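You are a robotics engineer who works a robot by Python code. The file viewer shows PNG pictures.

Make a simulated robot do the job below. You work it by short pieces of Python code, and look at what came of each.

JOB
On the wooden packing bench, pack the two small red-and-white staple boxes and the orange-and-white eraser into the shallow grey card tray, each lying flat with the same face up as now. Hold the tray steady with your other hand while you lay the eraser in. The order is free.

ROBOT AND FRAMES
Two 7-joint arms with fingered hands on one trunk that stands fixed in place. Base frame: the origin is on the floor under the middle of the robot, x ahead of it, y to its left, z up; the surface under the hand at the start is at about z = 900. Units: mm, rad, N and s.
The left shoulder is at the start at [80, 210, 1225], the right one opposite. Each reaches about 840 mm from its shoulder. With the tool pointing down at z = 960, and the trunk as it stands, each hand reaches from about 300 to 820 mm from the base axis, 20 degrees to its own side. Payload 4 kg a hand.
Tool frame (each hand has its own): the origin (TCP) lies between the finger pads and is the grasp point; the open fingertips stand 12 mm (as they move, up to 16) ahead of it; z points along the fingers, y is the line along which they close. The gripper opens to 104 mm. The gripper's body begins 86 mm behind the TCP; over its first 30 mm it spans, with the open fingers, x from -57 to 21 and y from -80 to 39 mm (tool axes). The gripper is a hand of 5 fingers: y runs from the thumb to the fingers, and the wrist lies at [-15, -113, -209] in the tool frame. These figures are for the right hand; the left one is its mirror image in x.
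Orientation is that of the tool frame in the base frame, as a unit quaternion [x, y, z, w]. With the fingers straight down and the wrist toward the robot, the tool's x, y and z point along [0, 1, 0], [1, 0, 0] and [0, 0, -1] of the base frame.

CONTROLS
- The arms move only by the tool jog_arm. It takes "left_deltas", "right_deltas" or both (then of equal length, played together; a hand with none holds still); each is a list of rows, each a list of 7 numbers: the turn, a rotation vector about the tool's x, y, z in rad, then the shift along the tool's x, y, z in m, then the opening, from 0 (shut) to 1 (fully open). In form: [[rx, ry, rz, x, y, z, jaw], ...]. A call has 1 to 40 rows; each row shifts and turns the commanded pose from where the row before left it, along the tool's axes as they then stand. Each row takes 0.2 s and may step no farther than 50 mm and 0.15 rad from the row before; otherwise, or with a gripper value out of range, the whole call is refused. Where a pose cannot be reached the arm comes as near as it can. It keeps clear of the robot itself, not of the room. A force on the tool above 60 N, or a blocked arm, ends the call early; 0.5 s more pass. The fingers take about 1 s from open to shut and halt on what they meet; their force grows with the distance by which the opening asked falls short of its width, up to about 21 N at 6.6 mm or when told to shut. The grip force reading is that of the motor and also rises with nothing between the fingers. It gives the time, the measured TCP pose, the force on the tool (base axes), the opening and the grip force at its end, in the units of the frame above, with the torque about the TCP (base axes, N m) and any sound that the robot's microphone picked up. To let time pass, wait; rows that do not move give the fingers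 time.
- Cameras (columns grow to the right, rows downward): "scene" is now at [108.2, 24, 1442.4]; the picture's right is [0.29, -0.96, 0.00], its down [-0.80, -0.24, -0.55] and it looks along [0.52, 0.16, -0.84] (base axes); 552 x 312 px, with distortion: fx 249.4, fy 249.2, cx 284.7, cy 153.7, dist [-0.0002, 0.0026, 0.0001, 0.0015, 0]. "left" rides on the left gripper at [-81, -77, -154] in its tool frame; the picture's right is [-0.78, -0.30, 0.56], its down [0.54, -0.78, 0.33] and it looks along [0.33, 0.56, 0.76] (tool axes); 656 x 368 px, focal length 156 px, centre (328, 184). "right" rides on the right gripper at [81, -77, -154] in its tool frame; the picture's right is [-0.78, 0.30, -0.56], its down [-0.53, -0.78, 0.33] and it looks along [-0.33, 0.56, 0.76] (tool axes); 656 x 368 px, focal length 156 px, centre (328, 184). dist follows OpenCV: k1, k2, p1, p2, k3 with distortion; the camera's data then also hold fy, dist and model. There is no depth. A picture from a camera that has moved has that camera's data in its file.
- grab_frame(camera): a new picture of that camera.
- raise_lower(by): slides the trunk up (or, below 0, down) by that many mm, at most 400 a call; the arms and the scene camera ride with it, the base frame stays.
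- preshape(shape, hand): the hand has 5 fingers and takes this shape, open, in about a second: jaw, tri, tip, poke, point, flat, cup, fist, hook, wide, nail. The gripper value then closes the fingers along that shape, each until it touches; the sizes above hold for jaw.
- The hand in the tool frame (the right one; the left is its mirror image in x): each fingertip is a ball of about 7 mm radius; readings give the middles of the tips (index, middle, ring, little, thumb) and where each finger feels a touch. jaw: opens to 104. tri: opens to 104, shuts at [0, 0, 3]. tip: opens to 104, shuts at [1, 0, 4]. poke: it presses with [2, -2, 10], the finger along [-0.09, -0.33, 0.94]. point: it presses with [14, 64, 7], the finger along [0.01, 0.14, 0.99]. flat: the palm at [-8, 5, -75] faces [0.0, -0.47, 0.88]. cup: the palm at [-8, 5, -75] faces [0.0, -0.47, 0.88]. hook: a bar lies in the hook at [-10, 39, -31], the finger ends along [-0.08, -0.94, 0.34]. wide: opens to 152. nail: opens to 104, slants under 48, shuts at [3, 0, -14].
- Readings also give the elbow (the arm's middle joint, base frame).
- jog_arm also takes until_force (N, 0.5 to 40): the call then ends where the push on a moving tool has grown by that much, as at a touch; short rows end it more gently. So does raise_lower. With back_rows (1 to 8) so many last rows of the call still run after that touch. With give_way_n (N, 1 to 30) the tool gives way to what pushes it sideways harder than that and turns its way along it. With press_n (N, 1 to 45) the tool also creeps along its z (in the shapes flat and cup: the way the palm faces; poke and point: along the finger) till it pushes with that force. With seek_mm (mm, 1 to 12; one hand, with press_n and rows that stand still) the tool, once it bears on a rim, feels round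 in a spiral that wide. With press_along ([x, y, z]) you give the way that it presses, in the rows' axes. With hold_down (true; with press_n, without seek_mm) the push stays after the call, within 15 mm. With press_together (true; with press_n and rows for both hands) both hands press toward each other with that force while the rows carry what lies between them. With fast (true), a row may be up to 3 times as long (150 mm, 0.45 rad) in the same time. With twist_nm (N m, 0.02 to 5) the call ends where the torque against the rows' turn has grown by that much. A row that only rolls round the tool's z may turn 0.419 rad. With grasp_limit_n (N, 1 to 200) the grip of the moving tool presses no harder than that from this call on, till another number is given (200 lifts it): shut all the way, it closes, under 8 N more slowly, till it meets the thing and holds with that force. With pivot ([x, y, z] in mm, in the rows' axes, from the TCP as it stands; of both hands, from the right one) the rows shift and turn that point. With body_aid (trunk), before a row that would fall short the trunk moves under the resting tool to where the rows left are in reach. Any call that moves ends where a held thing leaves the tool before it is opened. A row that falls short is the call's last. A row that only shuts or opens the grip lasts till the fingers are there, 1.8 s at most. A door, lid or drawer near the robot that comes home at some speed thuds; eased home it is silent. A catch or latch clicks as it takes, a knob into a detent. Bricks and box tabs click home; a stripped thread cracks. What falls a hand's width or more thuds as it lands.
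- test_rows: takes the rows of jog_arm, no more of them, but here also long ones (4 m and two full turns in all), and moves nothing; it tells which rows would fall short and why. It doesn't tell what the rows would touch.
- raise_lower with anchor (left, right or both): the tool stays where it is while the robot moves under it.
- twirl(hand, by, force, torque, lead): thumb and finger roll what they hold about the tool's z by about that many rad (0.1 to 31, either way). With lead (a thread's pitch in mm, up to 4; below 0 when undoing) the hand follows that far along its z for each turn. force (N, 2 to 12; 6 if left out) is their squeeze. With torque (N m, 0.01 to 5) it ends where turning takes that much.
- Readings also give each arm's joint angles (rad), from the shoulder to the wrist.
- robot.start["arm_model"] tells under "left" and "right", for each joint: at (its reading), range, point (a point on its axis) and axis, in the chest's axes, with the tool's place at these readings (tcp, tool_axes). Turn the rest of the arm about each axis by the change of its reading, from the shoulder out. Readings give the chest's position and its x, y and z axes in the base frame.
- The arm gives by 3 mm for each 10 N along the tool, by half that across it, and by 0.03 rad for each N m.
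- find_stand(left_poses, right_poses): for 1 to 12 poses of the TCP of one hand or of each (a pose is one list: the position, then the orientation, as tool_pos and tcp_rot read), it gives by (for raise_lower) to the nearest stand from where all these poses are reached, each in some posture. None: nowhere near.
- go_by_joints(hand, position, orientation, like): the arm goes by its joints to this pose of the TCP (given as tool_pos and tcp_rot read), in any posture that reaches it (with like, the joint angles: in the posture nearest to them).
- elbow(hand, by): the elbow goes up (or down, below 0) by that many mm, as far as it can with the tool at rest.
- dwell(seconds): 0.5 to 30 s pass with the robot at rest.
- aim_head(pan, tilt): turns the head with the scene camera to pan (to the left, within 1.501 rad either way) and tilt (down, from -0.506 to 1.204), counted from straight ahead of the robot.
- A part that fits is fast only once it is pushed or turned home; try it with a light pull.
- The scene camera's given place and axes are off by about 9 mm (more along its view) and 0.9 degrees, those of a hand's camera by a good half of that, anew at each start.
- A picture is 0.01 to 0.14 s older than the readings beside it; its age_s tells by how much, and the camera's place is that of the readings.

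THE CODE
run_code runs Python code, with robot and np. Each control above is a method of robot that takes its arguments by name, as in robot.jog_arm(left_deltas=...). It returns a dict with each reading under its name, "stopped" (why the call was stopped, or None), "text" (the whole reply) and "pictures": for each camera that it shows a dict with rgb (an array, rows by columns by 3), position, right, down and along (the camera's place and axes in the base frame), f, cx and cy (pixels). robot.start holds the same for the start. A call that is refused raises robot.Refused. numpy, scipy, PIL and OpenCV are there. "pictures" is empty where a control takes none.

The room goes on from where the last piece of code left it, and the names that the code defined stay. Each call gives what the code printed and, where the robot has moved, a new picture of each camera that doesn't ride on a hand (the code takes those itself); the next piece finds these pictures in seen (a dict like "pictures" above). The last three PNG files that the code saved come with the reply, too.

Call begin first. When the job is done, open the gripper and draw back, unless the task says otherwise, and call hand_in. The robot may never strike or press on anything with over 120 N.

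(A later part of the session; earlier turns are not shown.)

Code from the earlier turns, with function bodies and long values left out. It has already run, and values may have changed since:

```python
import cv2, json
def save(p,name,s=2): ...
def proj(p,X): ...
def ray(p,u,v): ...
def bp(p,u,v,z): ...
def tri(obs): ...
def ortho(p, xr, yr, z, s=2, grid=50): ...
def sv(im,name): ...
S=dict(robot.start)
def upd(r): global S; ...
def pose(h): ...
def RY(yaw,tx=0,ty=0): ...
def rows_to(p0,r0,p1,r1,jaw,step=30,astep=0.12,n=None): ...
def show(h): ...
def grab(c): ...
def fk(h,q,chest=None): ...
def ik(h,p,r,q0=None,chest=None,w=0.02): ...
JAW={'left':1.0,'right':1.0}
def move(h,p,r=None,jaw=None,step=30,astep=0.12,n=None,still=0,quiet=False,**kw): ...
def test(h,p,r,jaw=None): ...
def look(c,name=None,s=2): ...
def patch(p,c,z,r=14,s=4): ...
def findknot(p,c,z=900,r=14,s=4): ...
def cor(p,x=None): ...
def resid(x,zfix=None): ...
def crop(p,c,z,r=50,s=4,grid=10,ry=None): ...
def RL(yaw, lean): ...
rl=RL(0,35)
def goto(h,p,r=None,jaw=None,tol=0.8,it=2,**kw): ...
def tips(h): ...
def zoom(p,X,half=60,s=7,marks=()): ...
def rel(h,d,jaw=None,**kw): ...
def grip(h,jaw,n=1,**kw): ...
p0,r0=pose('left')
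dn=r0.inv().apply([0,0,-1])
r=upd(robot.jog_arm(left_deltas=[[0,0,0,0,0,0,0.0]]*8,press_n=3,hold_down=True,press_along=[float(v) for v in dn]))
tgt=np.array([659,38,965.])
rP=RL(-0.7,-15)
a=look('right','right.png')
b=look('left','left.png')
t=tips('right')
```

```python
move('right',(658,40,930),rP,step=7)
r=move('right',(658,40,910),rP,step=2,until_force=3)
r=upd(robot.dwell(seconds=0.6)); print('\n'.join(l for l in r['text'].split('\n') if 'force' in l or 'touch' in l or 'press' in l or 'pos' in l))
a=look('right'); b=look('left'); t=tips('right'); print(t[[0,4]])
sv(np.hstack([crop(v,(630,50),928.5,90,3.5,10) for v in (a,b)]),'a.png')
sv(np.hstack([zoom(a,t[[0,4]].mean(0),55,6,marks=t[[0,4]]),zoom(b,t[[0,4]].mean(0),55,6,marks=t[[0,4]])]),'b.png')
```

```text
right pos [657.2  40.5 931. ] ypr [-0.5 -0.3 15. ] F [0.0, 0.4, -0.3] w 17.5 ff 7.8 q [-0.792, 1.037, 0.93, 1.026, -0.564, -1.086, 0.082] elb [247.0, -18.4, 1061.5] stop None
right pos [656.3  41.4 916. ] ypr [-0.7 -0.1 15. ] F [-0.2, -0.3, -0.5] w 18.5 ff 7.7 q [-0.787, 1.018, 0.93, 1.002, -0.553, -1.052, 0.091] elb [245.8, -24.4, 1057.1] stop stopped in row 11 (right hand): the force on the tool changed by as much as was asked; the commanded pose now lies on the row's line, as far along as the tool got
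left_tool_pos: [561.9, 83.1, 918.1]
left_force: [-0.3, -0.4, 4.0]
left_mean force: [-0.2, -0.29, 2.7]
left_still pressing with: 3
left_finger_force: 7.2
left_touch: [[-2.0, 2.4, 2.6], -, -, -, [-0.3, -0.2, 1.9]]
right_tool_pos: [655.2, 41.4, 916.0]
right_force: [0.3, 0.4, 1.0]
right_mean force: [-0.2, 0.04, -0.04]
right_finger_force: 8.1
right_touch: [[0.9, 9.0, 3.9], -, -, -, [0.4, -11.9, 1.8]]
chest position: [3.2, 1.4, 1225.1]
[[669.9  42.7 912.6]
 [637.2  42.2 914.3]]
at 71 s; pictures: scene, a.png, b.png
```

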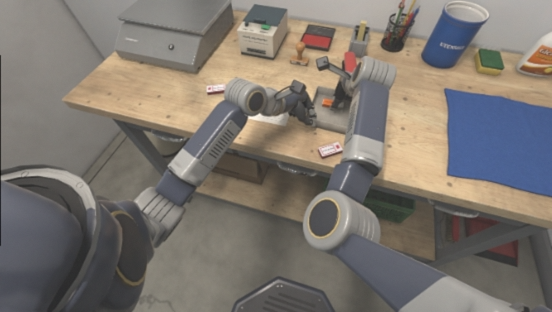

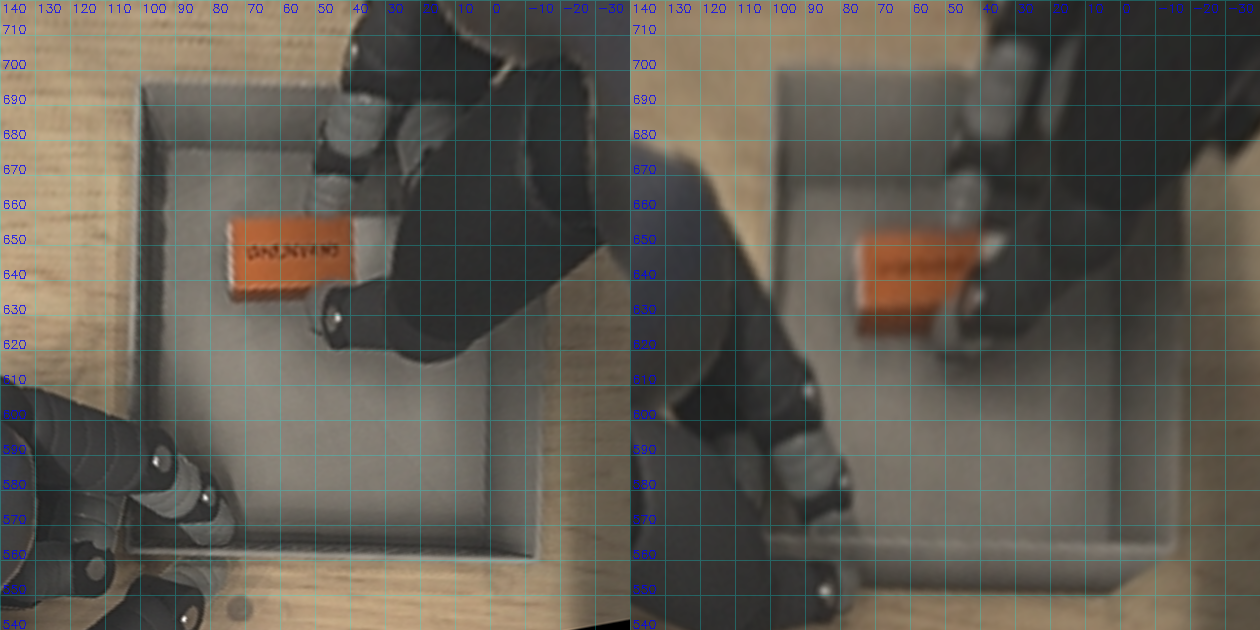

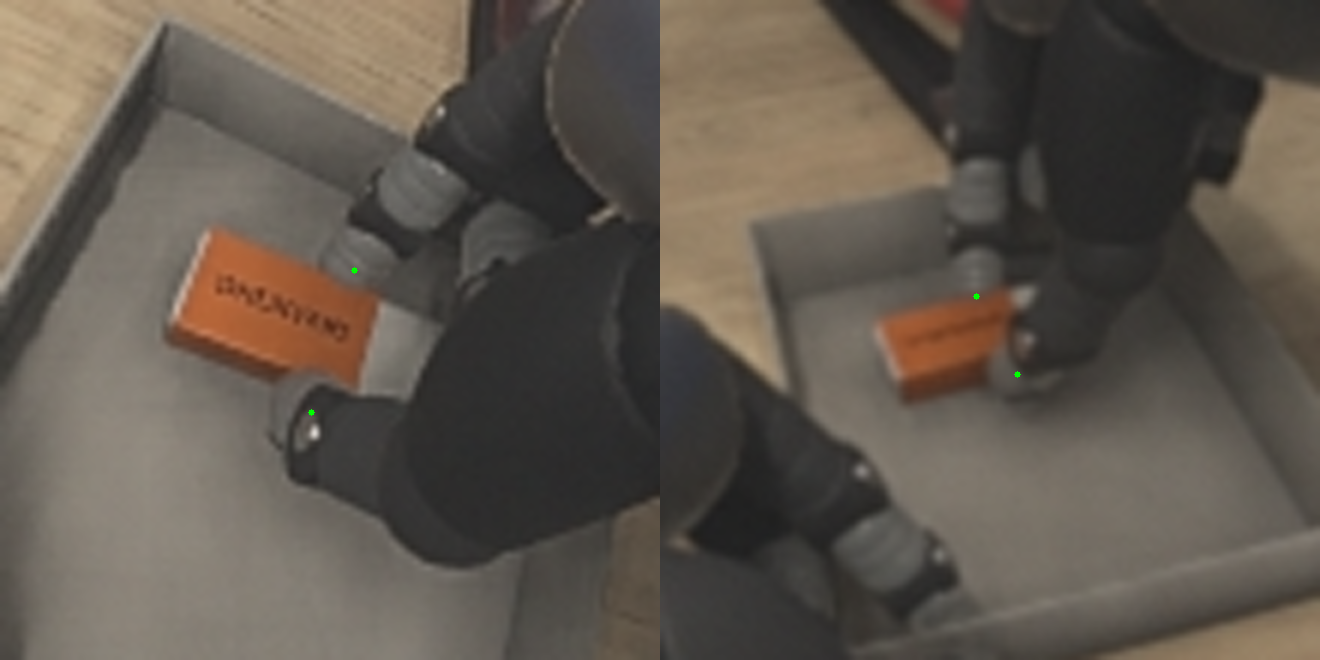

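```python
def rep(h=None):
    print(' | '.join(l for l in S['text'].split('\n') if ('mean' in l or 'touch' in l or 'press' in l or 'sound' in l or 'heard' in l or 'stopp' in l)))
def press(h,n,rows=8,**kw):
    dn=pose(h)[1].inv().apply([0,0,-1])
    r=upd(robot.jog_arm(**{h+'_deltas':[[0,0,0,0,0,0,float(JAW[h])]]*rows},press_n=n,press_along=[float(v) for v in dn],**kw)); show(h); rep(); return r
rel('right',(4,0,1.5),n=2,still=1)
press('right',2,rows=10)
upd(robot.dwell(seconds=0.6)); show('right'); rep()
a=look('right'); b=look('left'); t=tips('right'); print(t[[0,4]])
sv(np.hstack([crop(v,(630,50),928.5,90,3.5,10) for v in (a,b)]),'a.png')
sv(np.hstack([zoom(a,t[[0,4]].mean(0),55,6,marks=t[[0,4]]),zoom(b,t[[0,4]].mean(0),55,6,marks=t[[0,4]])]),'b.png')
```

```text
right pos [659.7  42.1 918.7] ypr [-0.6  0.1 14.8] F [0.1, -0.2, -0.1] w 17.1 ff 8.0 q [-0.775, 1.028, 0.925, 0.986, -0.559, -1.052, 0.094] elb [247.3, -20.9, 1061.3] stop None
right pos [661.6  41.8 916.5] ypr [-0.5 -0.1 14.8] F [-1.7, 0.0, 2.2] w 17.0 ff 8.0 q [-0.773, 1.025, 0.925, 0.981, -0.557, -1.045, 0.094] elb [248.5, -25.2, 1061.2] stop None
left_mean force: [-0.01, -0.31, 2.73] | left_still pressing with: 3 | left_touch: [[-2.0, 2.0, 3.8], -, -, -, [-0.5, -1.1, 3.7]] | right_mean force: [-0.75, 0.43, 1.31] | right_touch: [[0.8, 9.1, 5.1], -, -, -, [0.2, -14.1, 3.9]]
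right pos [661.6  41.7 916.5] ypr [-0.5 -0.1 14.8] F [-0.9, 1.2, 2.8] w 17.0 ff 7.8 q [-0.773, 1.025, 0.925, 0.979, -0.557, -1.045, 0.094] elb [248.5, -25.2, 1061.2] stop None
left_mean force: [0.54, 0.17, 2.81] | left_still pressing with: 3 | left_touch: [[-1.8, 3.3, 3.6], -, -, -, [-0.5, -0.8, 3.8]] | right_mean force: [-1.14, 0.21, 1.67] | right_touch: [[0.9, 9.2, 4.4], -, -, -, [-0.2, -13.8, 4.3]]
[[676.3  43.  913.1]
 [643.5  42.5 913.9]]
at 75 s; pictures: scene, a.png, b.png
```

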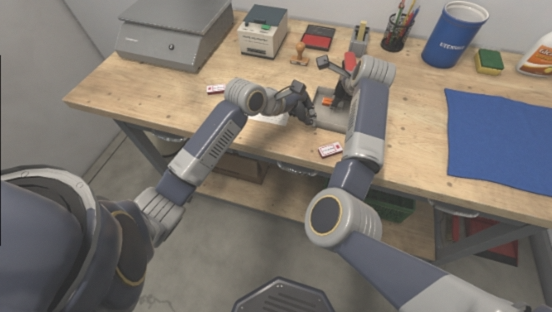

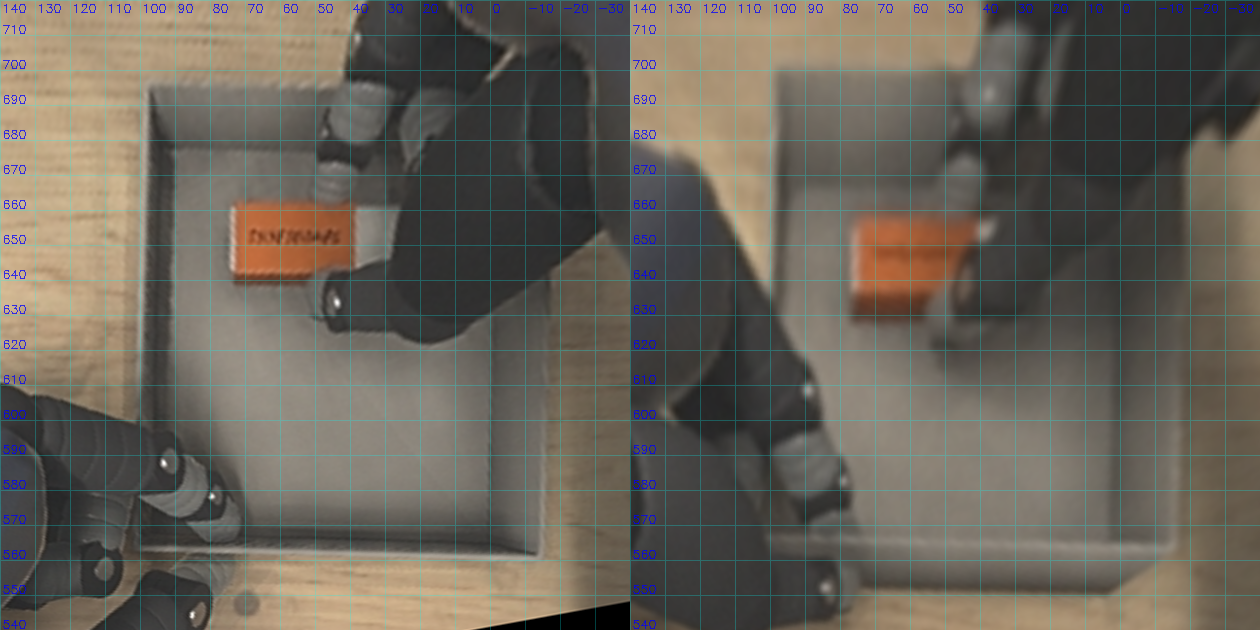

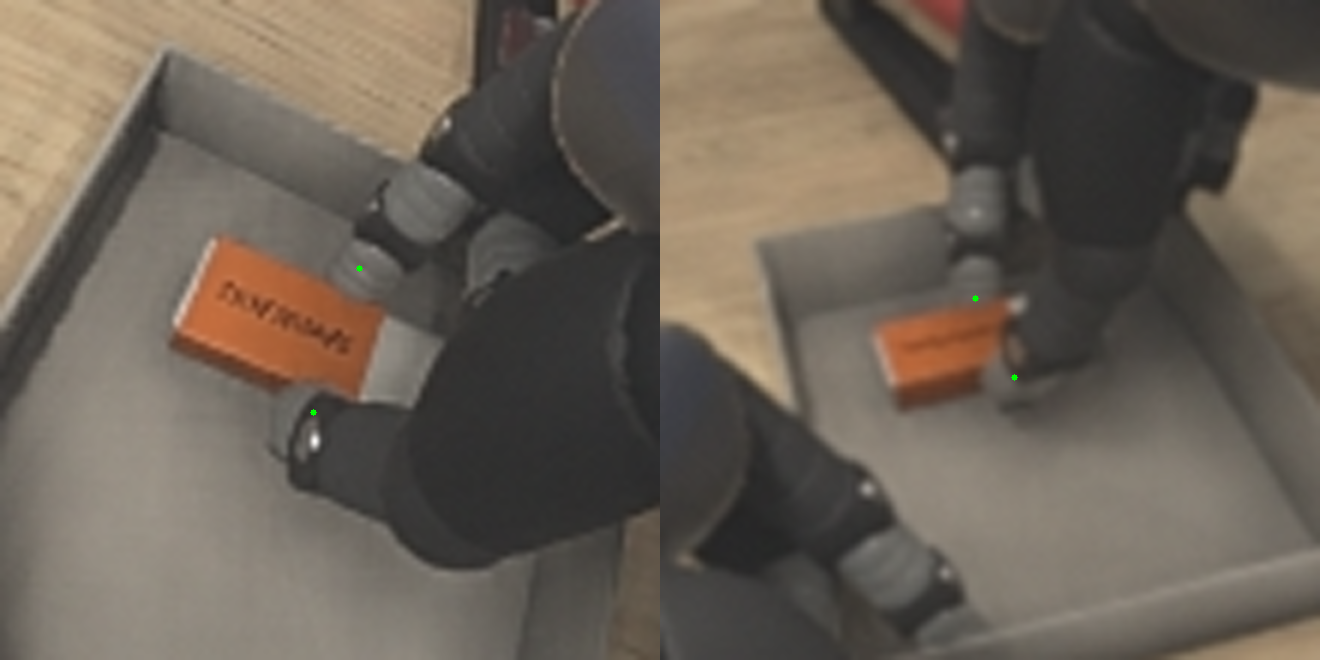

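```python
grip('right',0.245,n=4); print(tips('right')[[0,4]]); rep()
a=look('right'); t=tips('right'); i1=zoom(a,t[[0,4]].mean(0),55,6,marks=t[[0,4]])
if 'right_touch' not in S['text']:
    rel('right',(-1.5,0,8),step=3)
    rel('right',(0,0,50),step=10)
    rep()
a=look('right'); b=look('left')
sv(np.hstack([crop(v,(630,45),914,90,3.5,10) for v in (a,b)]),'a.png')
sv(np.hstack([i1,zoom(b,(650,45,910),55,6)]),'b.png')
```

```text
right pos [658.1  42.6 916.5] ypr [-0.5 -0.1 15. ] F [-5.2, 1.3, 2.2] w 26.3 ff 0.0 q [-0.777, 1.023, 0.925, 0.984, -0.555, -1.045, 0.094] elb [245.3, -24.1, 1059.7] stop None
left_touch: [[-2.0, 2.8, 4.7], -, -, -, [-1.2, -0.1, 1.2]]
right_fingertips: [[0.5, 17.2, 3.9], [-8.6, -2.6, -58.9], [-24.7, -3.7, -65.8], [-36.8, -6.2, -71.0], [0.7, -21.9, 3.3]]
right_touch: [[2.7, 35.4, -16.8], -, -, -, [-5.4, -24.5, 10.8]]
[[675.3  43.9 912.9]
 [636.2  44.3 913.5]]
left_mean force: [1.42, -0.37, 3.0] | left_still pressing with: 3 | left_touch: [[-2.0, 2.8, 4.7], -, -, -, [-1.2, -0.1, 1.2]] | right_mean force: [-3.24, 0.54, 2.37] | right_touch: [[2.7, 35.4, -16.8], -, -, -, [-5.4, -24.5, 10.8]]
at 77 s; pictures: scene, a.png, b.png
```

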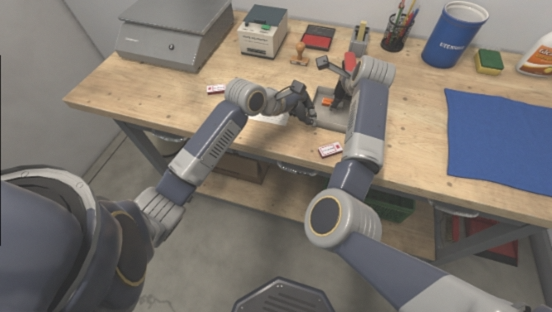

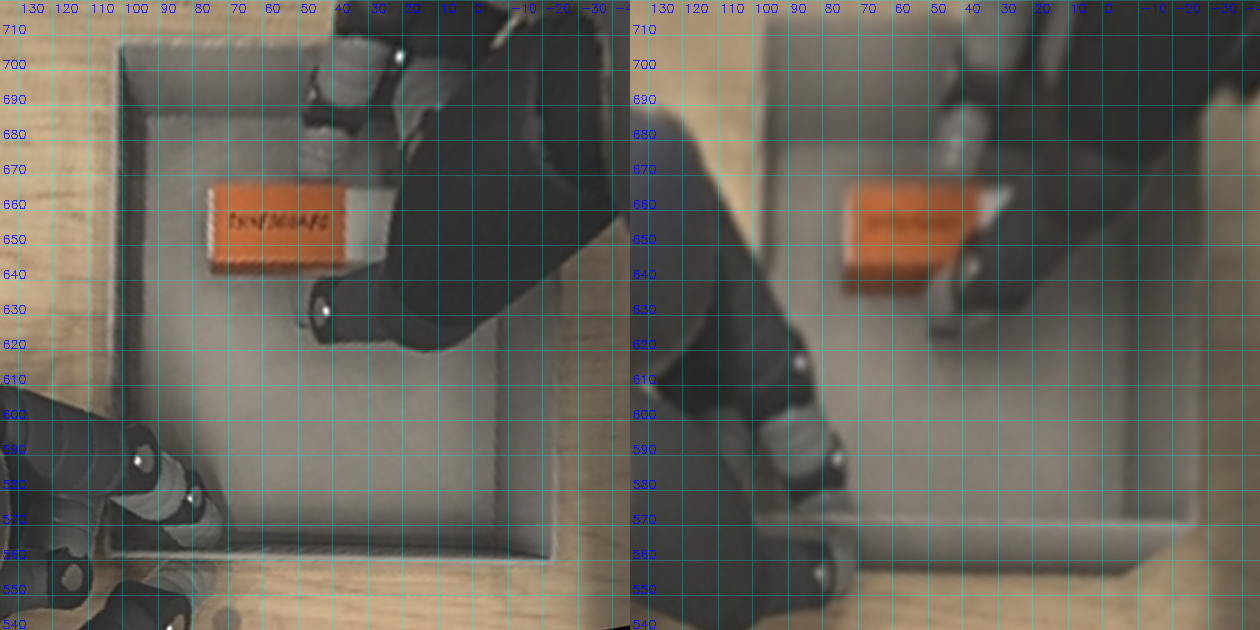

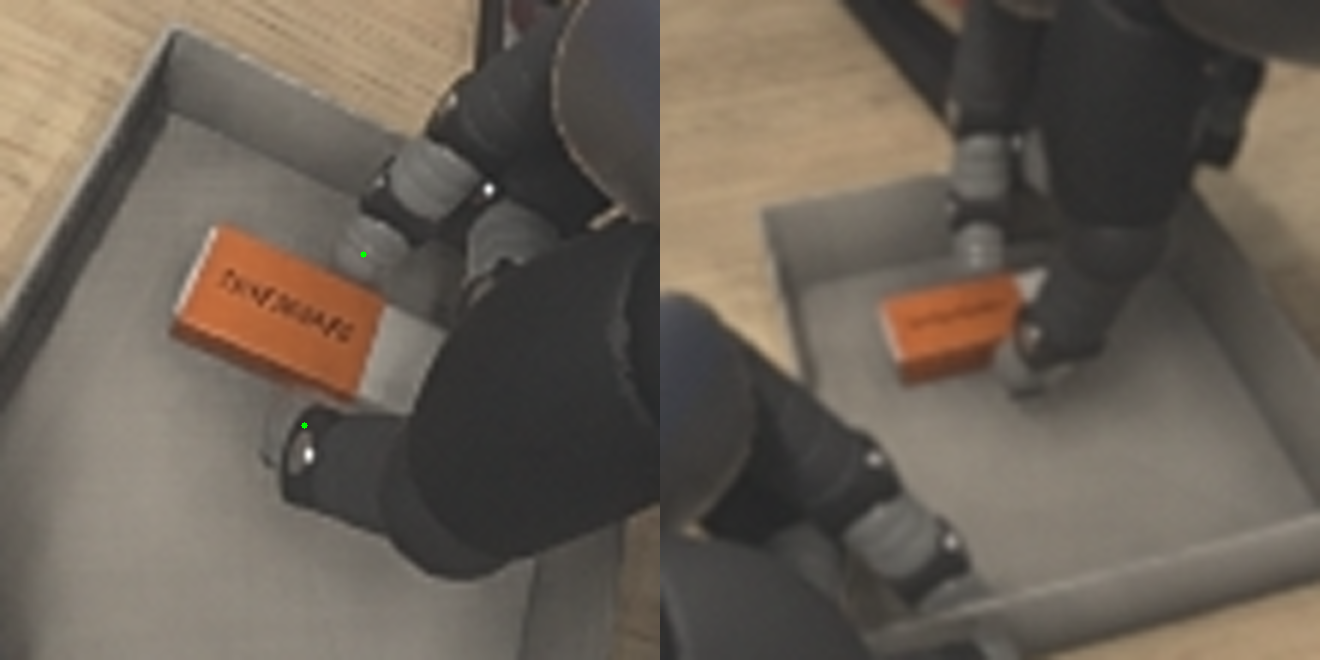

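```python
rel('right',(-0.5,0,10),step=2.5); rep()
rel('right',(0,0,55),step=10); rep()
move('right',(660,-130,1010),rP,step=20)
a=look('right'); b=look('left')
sv(np.hstack([crop(v,(630,45),928.5,90,3.5,10) for v in (a,b)]),'a.png')
sv(np.hstack([zoom(a,(650,45,910),70,4),zoom(b,(650,45,910),70,4)]),'b.png')
```

```text
right pos [659.6  42.4 925.8] ypr [-0.6 -0.1 14.9] F [0.7, -0.5, -0.7] w 27.5 ff 0.1 q [-0.777, 1.037, 0.918, 0.998, -0.56, -1.072, 0.094] elb [248.4, -21.8, 1062.5] stop None
left_still pressing with: 3 | left_touch: [[-2.0, 2.9, 3.1], [7.9, 24.4, -22.9], -, -, [-1.5, -0.3, 1.9]]
right pos [658.7  41.7 980.3] ypr [-0.6 -0.1 14.8] F [0.3, 0.0, 0.0] w 26.5 ff 0.1 q [-0.777, 1.117, 0.876, 1.051, -0.592, -1.194, 0.096] elb [256.3, -13.9, 1083.5] stop None
left_still pressing with: 3 | left_touch: [[-1.9, 1.4, 4.0], -, -, -, [-0.6, -1.2, 2.1]]
right pos [ 661.2 -128.6 1009.3] ypr [-0.5  0.5 15.4] F [0.3, 0.3, -0.4] w 26.4 ff 0.1 q [-0.517, 1.141, 0.953, 1.237, -0.45, -1.431, -0.298] elb [306.5, -62.7, 1088.5] stop None
at 82 s; pictures: scene, a.png, b.png
```

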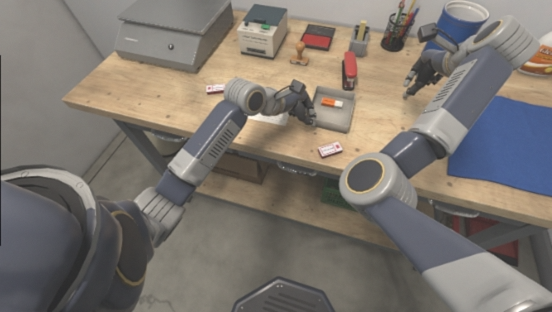

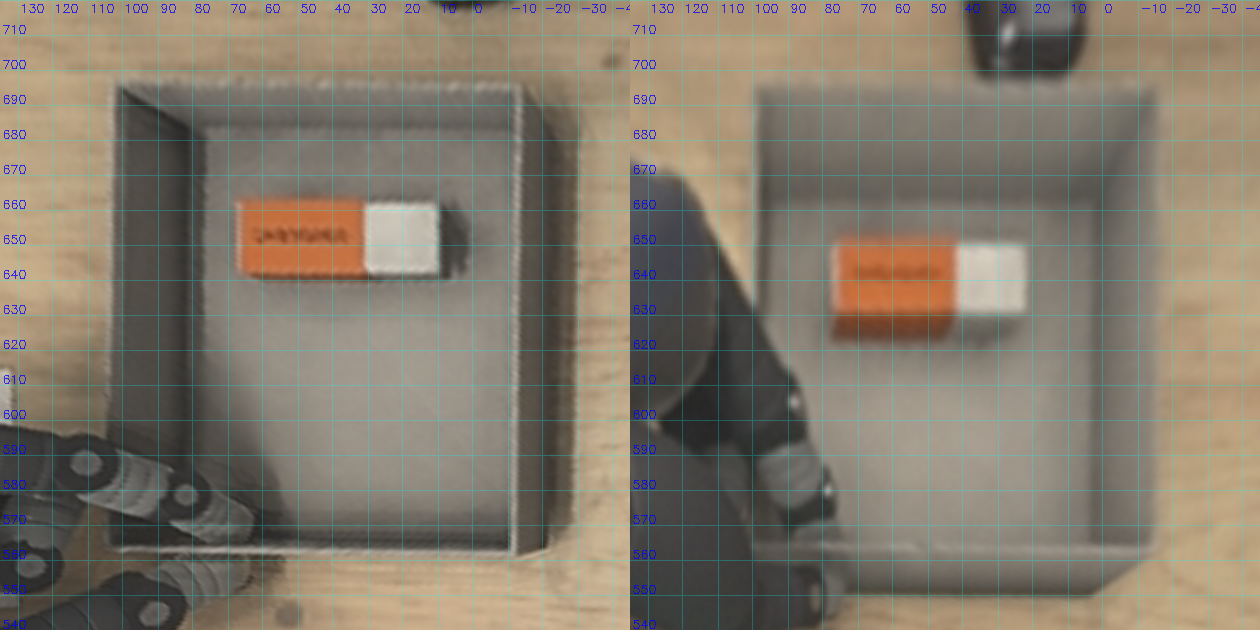

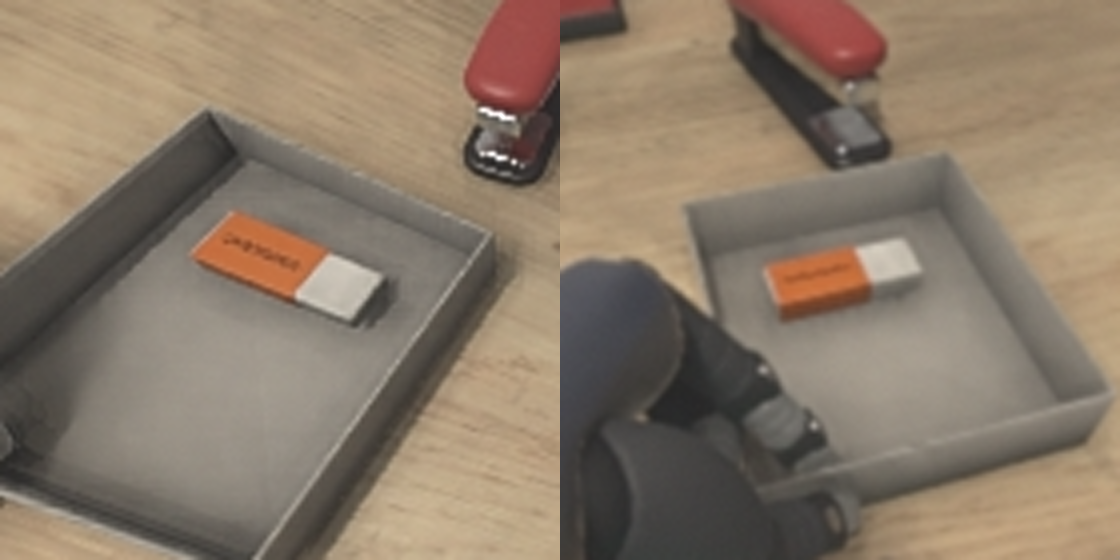

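```python
grip('left',0.2,n=3); rep()
rel('left',(0,-2,12),step=4); rep()
rel('left',(0,0,55),step=15)
goto('left',(600,60,985),RY(-90),jaw=0.63,step=20)
print(S['left_fingertips'],S['left_gripper_width'])
a=look('right','right.png'); b=look('left','left.png')
sv(np.hstack([crop(v,(630,45),z,90,3.5,10) for v,z in ((a,928.5),(b,928.5))]),'a.png')
```

```text
left pos [562.7  81.8 918.1] ypr [ -0.1   0.1 -35. ] F [-1.1, -0.5, 0.5] w 22.5 ff 0.0 q [0.689, 0.583, -0.965, 1.58, 0.747, -1.072, 0.546] elb [193.2, 324.6, 966.5] stop None
left_fingertips: [[0.0, 17.6, 3.3], [8.0, -3.7, -47.6], [25.3, -6.6, -55.7], [35.8, -10.0, -62.3], [0.4, -18.0, 2.1]]
left_touch: [[5.6, 29.6, -24.1], -, -, -, -]
left_mean force: [0.18, -0.07, 0.83] | left_touch: [[5.6, 29.6, -24.1], -, -, -, -] | right_mean force: [-0.04, 0.14, 0.03]
left pos [562.4  81.1 930.1] ypr [ -0.1  -0.  -35.1] F [0.3, -0.4, 0.0] w 21.3 ff 0.1 q [0.679, 0.604, -0.955, 1.602, 0.747, -1.101, 0.574] elb [193.8, 322.3, 969.7] stop None

left pos [562.8  81.5 983.5] ypr [ -0.1  -0.  -35.1] F [-0.6, 0.4, 0.6] w 21.3 ff 0.0 q [0.639, 0.712, -0.894, 1.667, 0.784, -1.225, 0.668] elb [218.9, 333.1, 991.2] stop None
left pos [599.3  59.1 983.6] ypr [-90.2  -0.1   0.2] F [0.2, -0.6, 0.9] w 64.5 ff 0.0 q [0.253, 1.25, -0.908, 0.831, 1.466, -1.52, -1.14] elb [346.3, 296.2, 1120.1] stop None
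[[-0.2, 39.6, 3.9], [7.8, -4.0, -47.3], [24.7, -7.4, -55.1], [35.8, -10.0, -62.3], [0.2, -41.0, 2.9]] 64.5
at 91 s; pictures: scene, right.png, left.png, a.png
```

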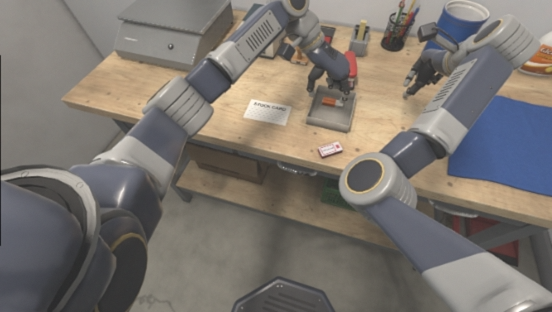

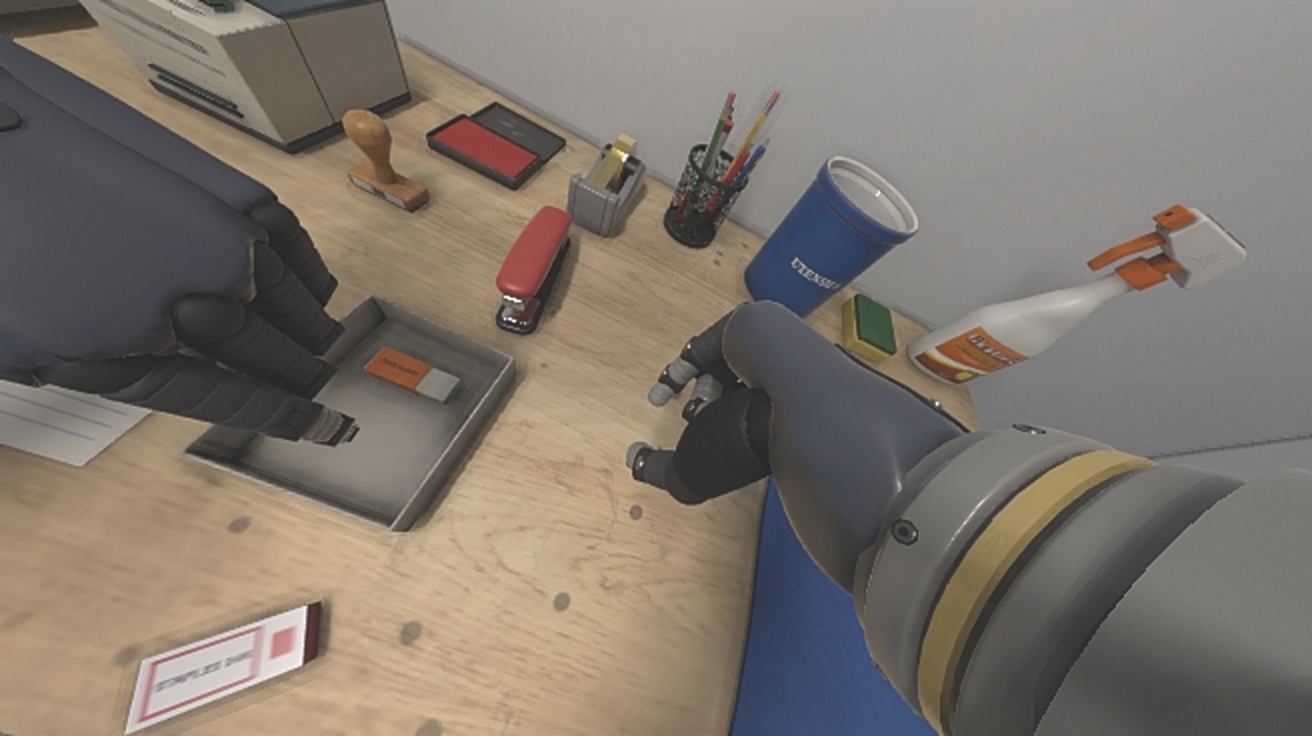

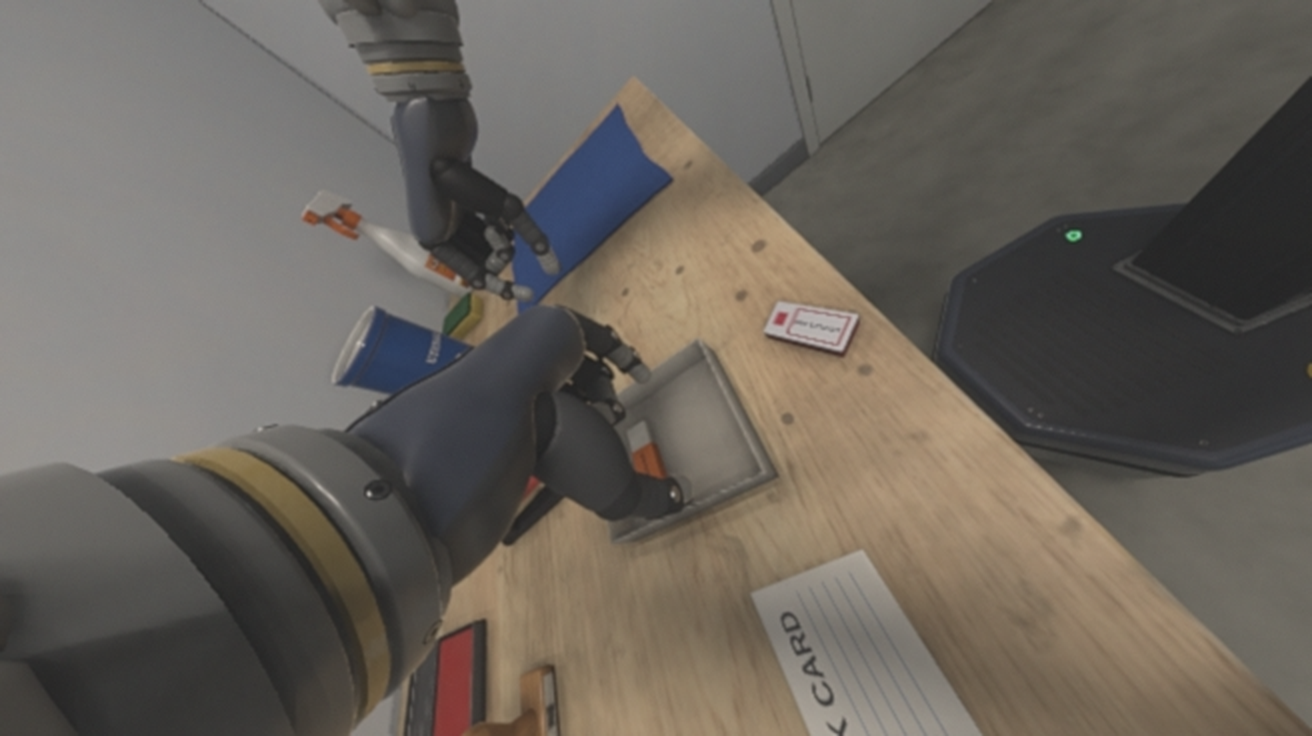

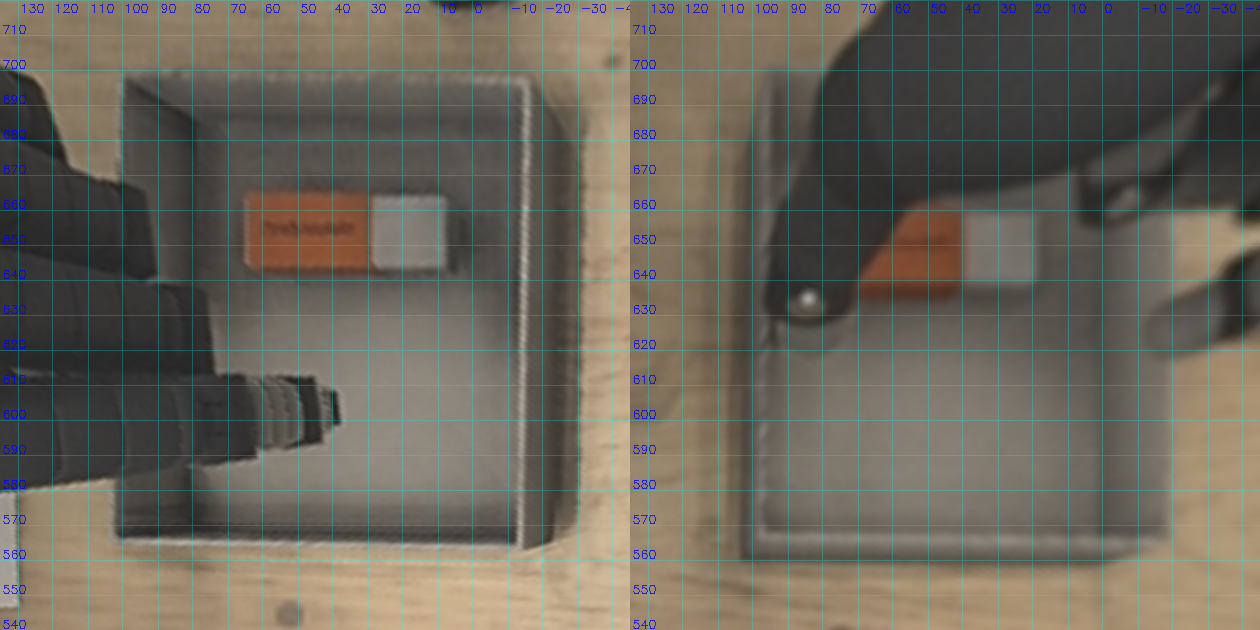

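```python
print(test('right',(550,-90,1050),RY(0)).split('\n')[0])
goto('right',(550,-90,1050),RY(0),jaw=0.6,step=25,it=0,still=2)
def profile(p,h,s=5):
    P0,Rr=pose(h); ys=np.arange(-90,80,1/s); zs=np.arange(-90,25,1/s)
    Y,Z=np.meshgrid(ys,zs); W=P0+Rr.apply(np.stack([0*Y,Y,Z],-1).reshape(-1,3)); uv=proj(cor(p),W).reshape(*Y.shape,2).astype(np.float32)
    im=np.ascontiguousarray(cv2.remap(np.asarray(p['rgb']).astype(np.uint8),uv[...,0],uv[...,1],cv2.INTER_CUBIC)); ov=im.copy()
    for y in range(-90,80,10):
        c=int((y+90)*s); cv2.line(ov,(c,0),(c,im.shape[0]),(0,255,255),1); cv2.putText(im,str(y),(c+2,12),0,0.4,(255,255,0),1)
    for z in range(-90,25,10):
        c=int((z+90)*s); cv2.line(ov,(0,c),(im.shape[1],c),(0,255,255),1); cv2.putText(im,str(z),(2,c-2),0,0.4,(255,255,0),1)
    for t in S[h+'_fingertips']: cv2.circle(im,(int((t[1]+90)*s),int((t[2]+90)*s)),3,(0,255,0),-1)
    return cv2.addWeighted(im,0.75,ov,0.25,0)
b=look('left'); sv(profile(b,'right'),'a.png'); print(S['right_fingertips'],S['right_gripper_width'])
grip('right',0.3,n=3); b=look('left'); sv(profile(b,'right'),'b.png')
```

```text
every row is in reach
right pos [ 552.5  -89.5 1046.8] ypr [-0.5  0.1  0.2] F [-0.9, -0.2, 0.1] w 63.3 ff 0.0 q [-0.838, 1.007, 0.78, 1.677, -0.7, -1.662, -0.25] elb [233.5, -18.4, 1052.7] stop None
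[[0.6, 38.1, 4.1], [-8.1, -3.9, -46.7], [-25.2, -7.9, -56.5], [-36.0, -8.1, -61.6], [-0.4, -38.0, 3.1]] 63.3
right pos [ 552.5  -89.5 1046.9] ypr [-0.5  0.1  0.2] F [-0.8, -0.3, -0.7] w 29.4 ff 0.0 q [-0.838, 1.007, 0.78, 1.677, -0.7, -1.662, -0.25] elb [233.5, -18.4, 1052.7] stop None
right_fingertips: [[0.2, 22.3, 3.9], [-8.3, -4.1, -47.1], [-25.2, -7.9, -56.5], [-36.0, -8.1, -61.6], [0.1, -23.5, 3.4]]
at 94 s; pictures: scene, a.png, b.png
```

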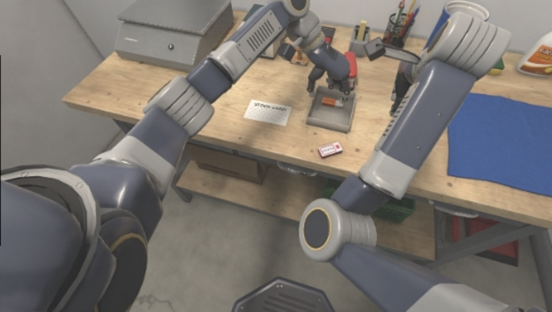

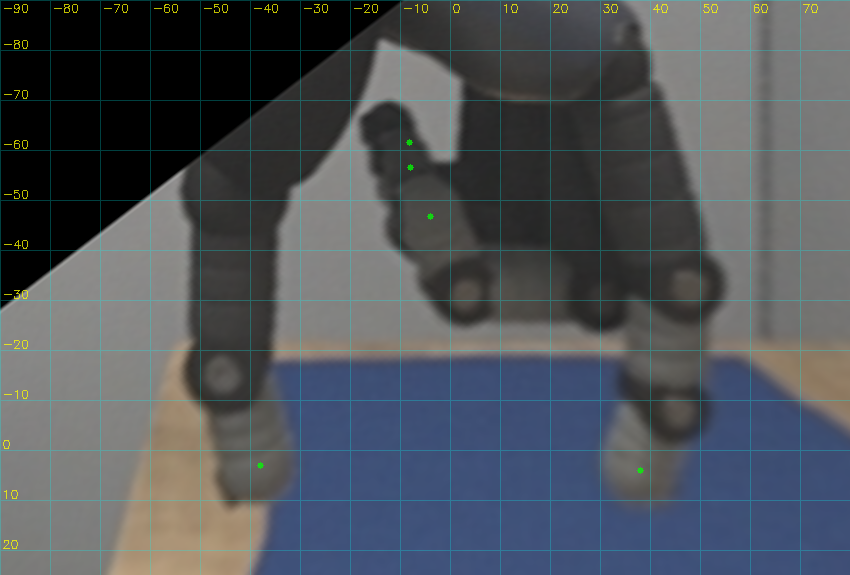

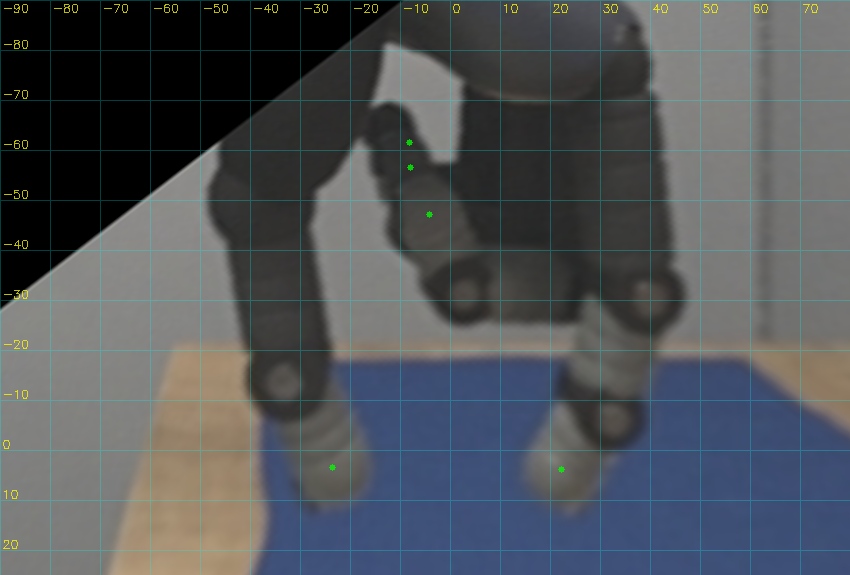

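```python
move('right',(600,-200,1020),RY(10),step=25)
rA=RY(-54)
print(test('left',(490,19.5,945),rA))
goto('left',(490,19.5,985),rA,jaw=0.72,step=20,it=0)
goto('left',(490,19.5,945),rA,step=12)
a=look('right'); b=look('left','left.png'); t=tips('left'); print(t[[0,4]])
sv(np.hstack([crop(v,(490,20),913,50,6,10) for v in (a,b)]),'a.png')
```

```text
right pos [ 597.5 -201.3 1026.2] ypr [10.3  0.1 -0.1] F [0.2, -0.9, 0.7] w 29.1 ff 0.2 q [-0.492, 1.056, 0.871, 1.527, -0.454, -1.655, -0.672] elb [297.7, -72.1, 1065.3] stop None
every row is in reach
left fingertips at the last pose, as now bent (base frame): [[514.0, -12.0, 942.0], [495.0, 27.0, 992.0], [507.0, 39.0, 1001.0], [515.0, 48.0, 1008.0], [467.0, 52.0, 942.0]]
left pos [491.2  18.4 987.2] ypr [-53.6  -0.3   0. ] F [0.7, 0.8, 0.4] w 73.9 ff 0.0 q [0.482, 0.981, -1.094, 1.709, 0.976, -1.391, -0.007] elb [287.8, 339.1, 1050.4] stop None
left pos [491.1  19.9 946. ] ypr [-53.9  -0.1  -0. ] F [0.1, 0.1, 0.4] w 73.9 ff 0.0 q [0.525, 0.895, -1.168, 1.684, 0.925, -1.307, -0.063] elb [268.2, 344.7, 1031.4] stop None
[[517.6 -16.4 942.9]
 [463.9  56.  943.9]]
at 100 s; pictures: scene, left.png, a.png
```

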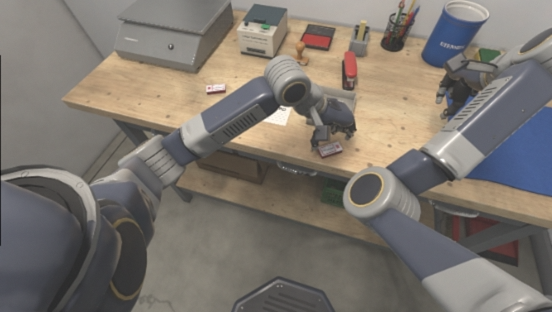

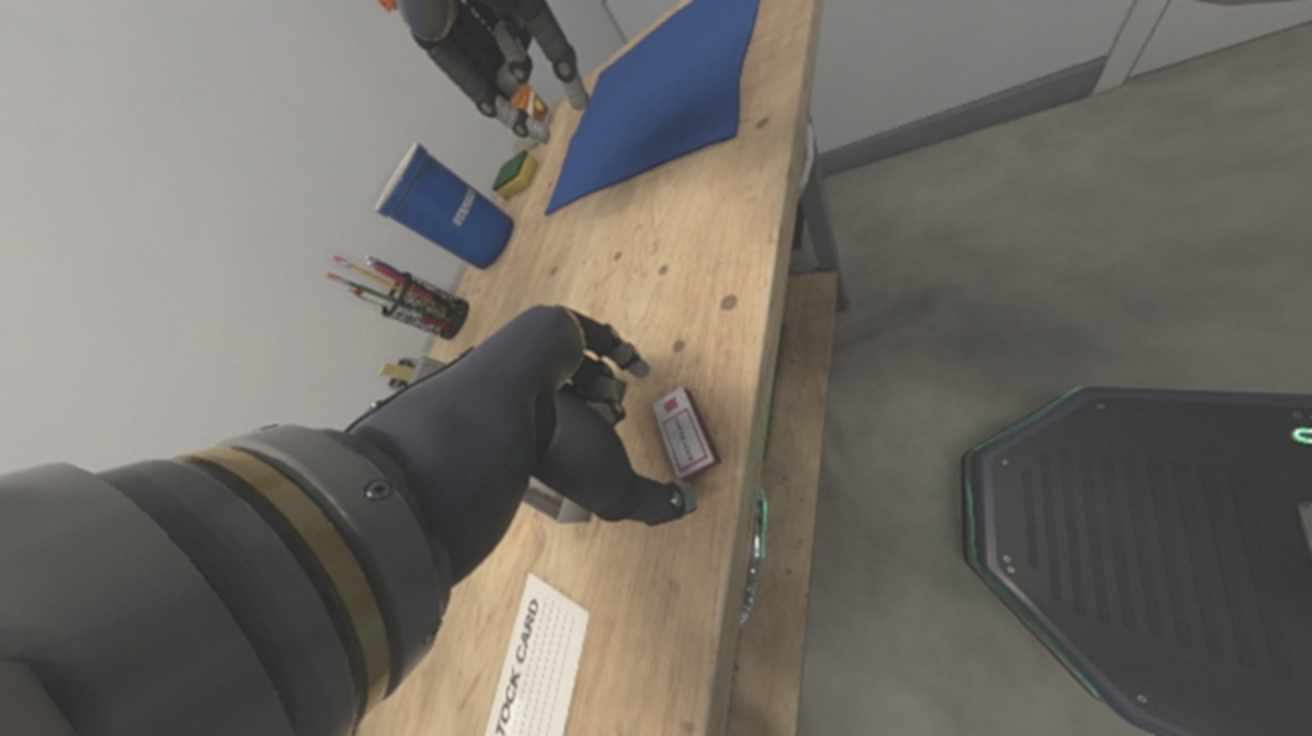

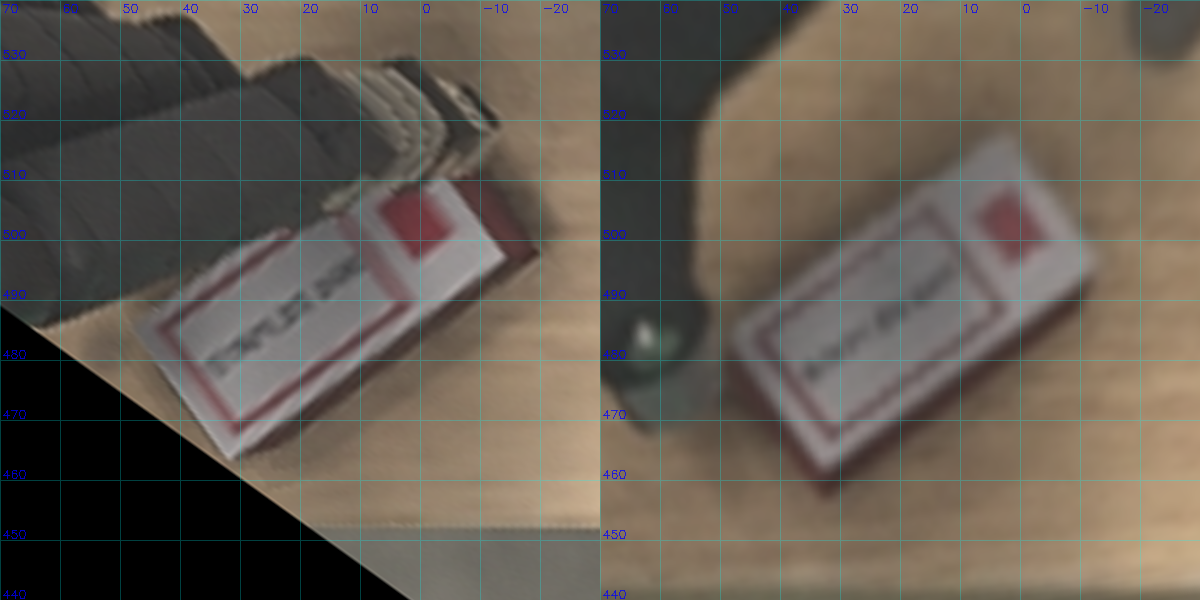

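```python
rA=RY(-53.3)
goto('left',(491,16.6,924),rA,step=8)
move('left',(491,16.6,913),rA,step=2,until_force=4); rep(); print(tips('left')[[0,4]])
upd(robot.dwell(seconds=0.6)); show('left'); rep()
a=look('right'); b=look('left'); t=tips('left')
sv(np.hstack([zoom(a,t[[0,4]].mean(0),70,4,marks=t[[0,4]]),zoom(b,t[[0,4]].mean(0),56,5,marks=t[[0,4]])]),'b.png')
```

```text
left pos [491.9  15.1 922.8] ypr [-53.3   0.1  -0.4] F [-0.6, -0.4, 0.5] w 73.9 ff 0.0 q [0.518, 0.853, -1.19, 1.653, 0.885, -1.265, -0.072] elb [261.2, 334.9, 1022.7] stop None
left pos [490.8  16.8 912. ] ypr [-53.4  -0.    0.1] F [1.0, 0.1, -0.5] w 73.9 ff 0.1 q [0.536, 0.824, -1.211, 1.655, 0.859, -1.243, -0.086] elb [255.6, 336.4, 1018.7] stop None

[[517.6 -19.2 908.8]
 [463.3  52.7 910. ]]
left pos [490.6  16.7 912.1] ypr [-53.4  -0.    0.1] F [-0.6, -0.2, 0.9] w 73.9 ff 0.0 q [0.536, 0.824, -1.21, 1.655, 0.859, -1.244, -0.086] elb [255.6, 336.4, 1018.7] stop None
left_mean force: [0.03, 0.15, 0.0] | right_mean force: [0.06, -0.15, 0.29]
at 104 s; pictures: scene, b.png
```

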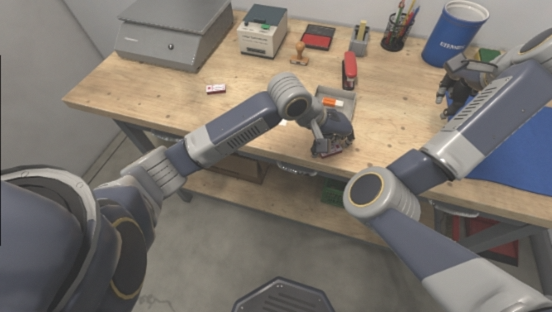

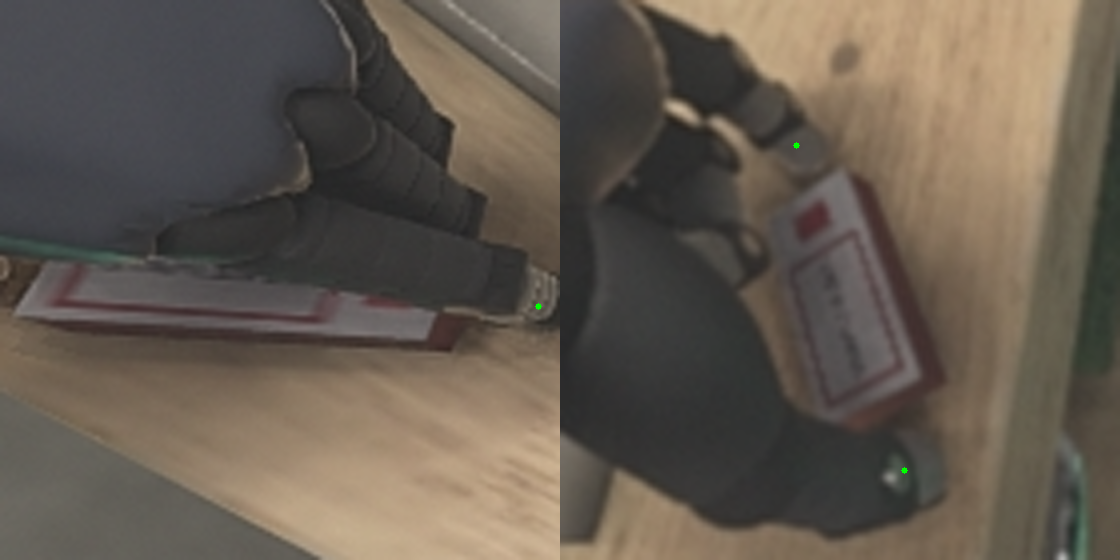

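```python
grip('left',0.0,n=3,grasp_limit_n=8); print(tips('left')[[0,4]]); GA=pose('left')
b=look('left'); t=tips('left'); i1=zoom(b,t[[0,4]].mean(0),56,5,marks=t[[0,4]]); c1=crop(b,(490,17),913,50,6,10)
rel('left',(0,0,24),step=6,still=2); rep(); print(S['left_fingertips'])
b=look('left'); a=look('right'); t=tips('left')
sv(np.hstack([i1,zoom(b,t[[0,4]].mean(0),56,5,marks=t[[0,4]])]),'b.png')
sv(np.hstack([c1,crop(b,(490,17),913+pose('left')[0][2]-GA[0][2],50,6,10)]),'a.png')
```

```text
left pos [490.6  16.8 912.2] ypr [-53.4  -0.    0.1] F [1.1, 0.1, -0.5] w 53.0 ff 7.9 q [0.536, 0.824, -1.21, 1.655, 0.859, -1.244, -0.086] elb [254.6, 332.8, 1015.3] stop None
left_fingertips: [[0.2, 33.6, 3.9], [9.0, -3.1, -53.9], [24.4, -7.3, -61.3], [36.1, -8.3, -67.1], [0.1, -34.2, 2.9]]
left_touch: [[0.6, 29.0, 4.4], -, -, -, [-0.1, -28.9, 3.2]]
[[510.8 -10.  908.3]
 [470.3  44.3 909.3]]
left pos [489.3  15.7 938.3] ypr [-53.4  -0.    0.1] F [-0.7, -0.1, -1.2] w 52.9 ff 8.1 q [0.513, 0.871, -1.169, 1.682, 0.888, -1.299, -0.052] elb [268.7, 337.9, 1024.4] stop None
left_mean force: [-0.13, 0.15, -0.37] | left_touch: [[0.3, 28.8, 4.0], -, -, -, [-0.3, -29.8, 3.3]] | right_mean force: [0.03, 0.03, -0.1]
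[[0.2, 33.6, 3.9], [8.3, -2.6, -58.6], [25.0, -4.8, -65.2], [37.2, -5.2, -70.5], [0.1, -34.2, 2.9]]
at 107 s; pictures: scene, b.png, a.png
```

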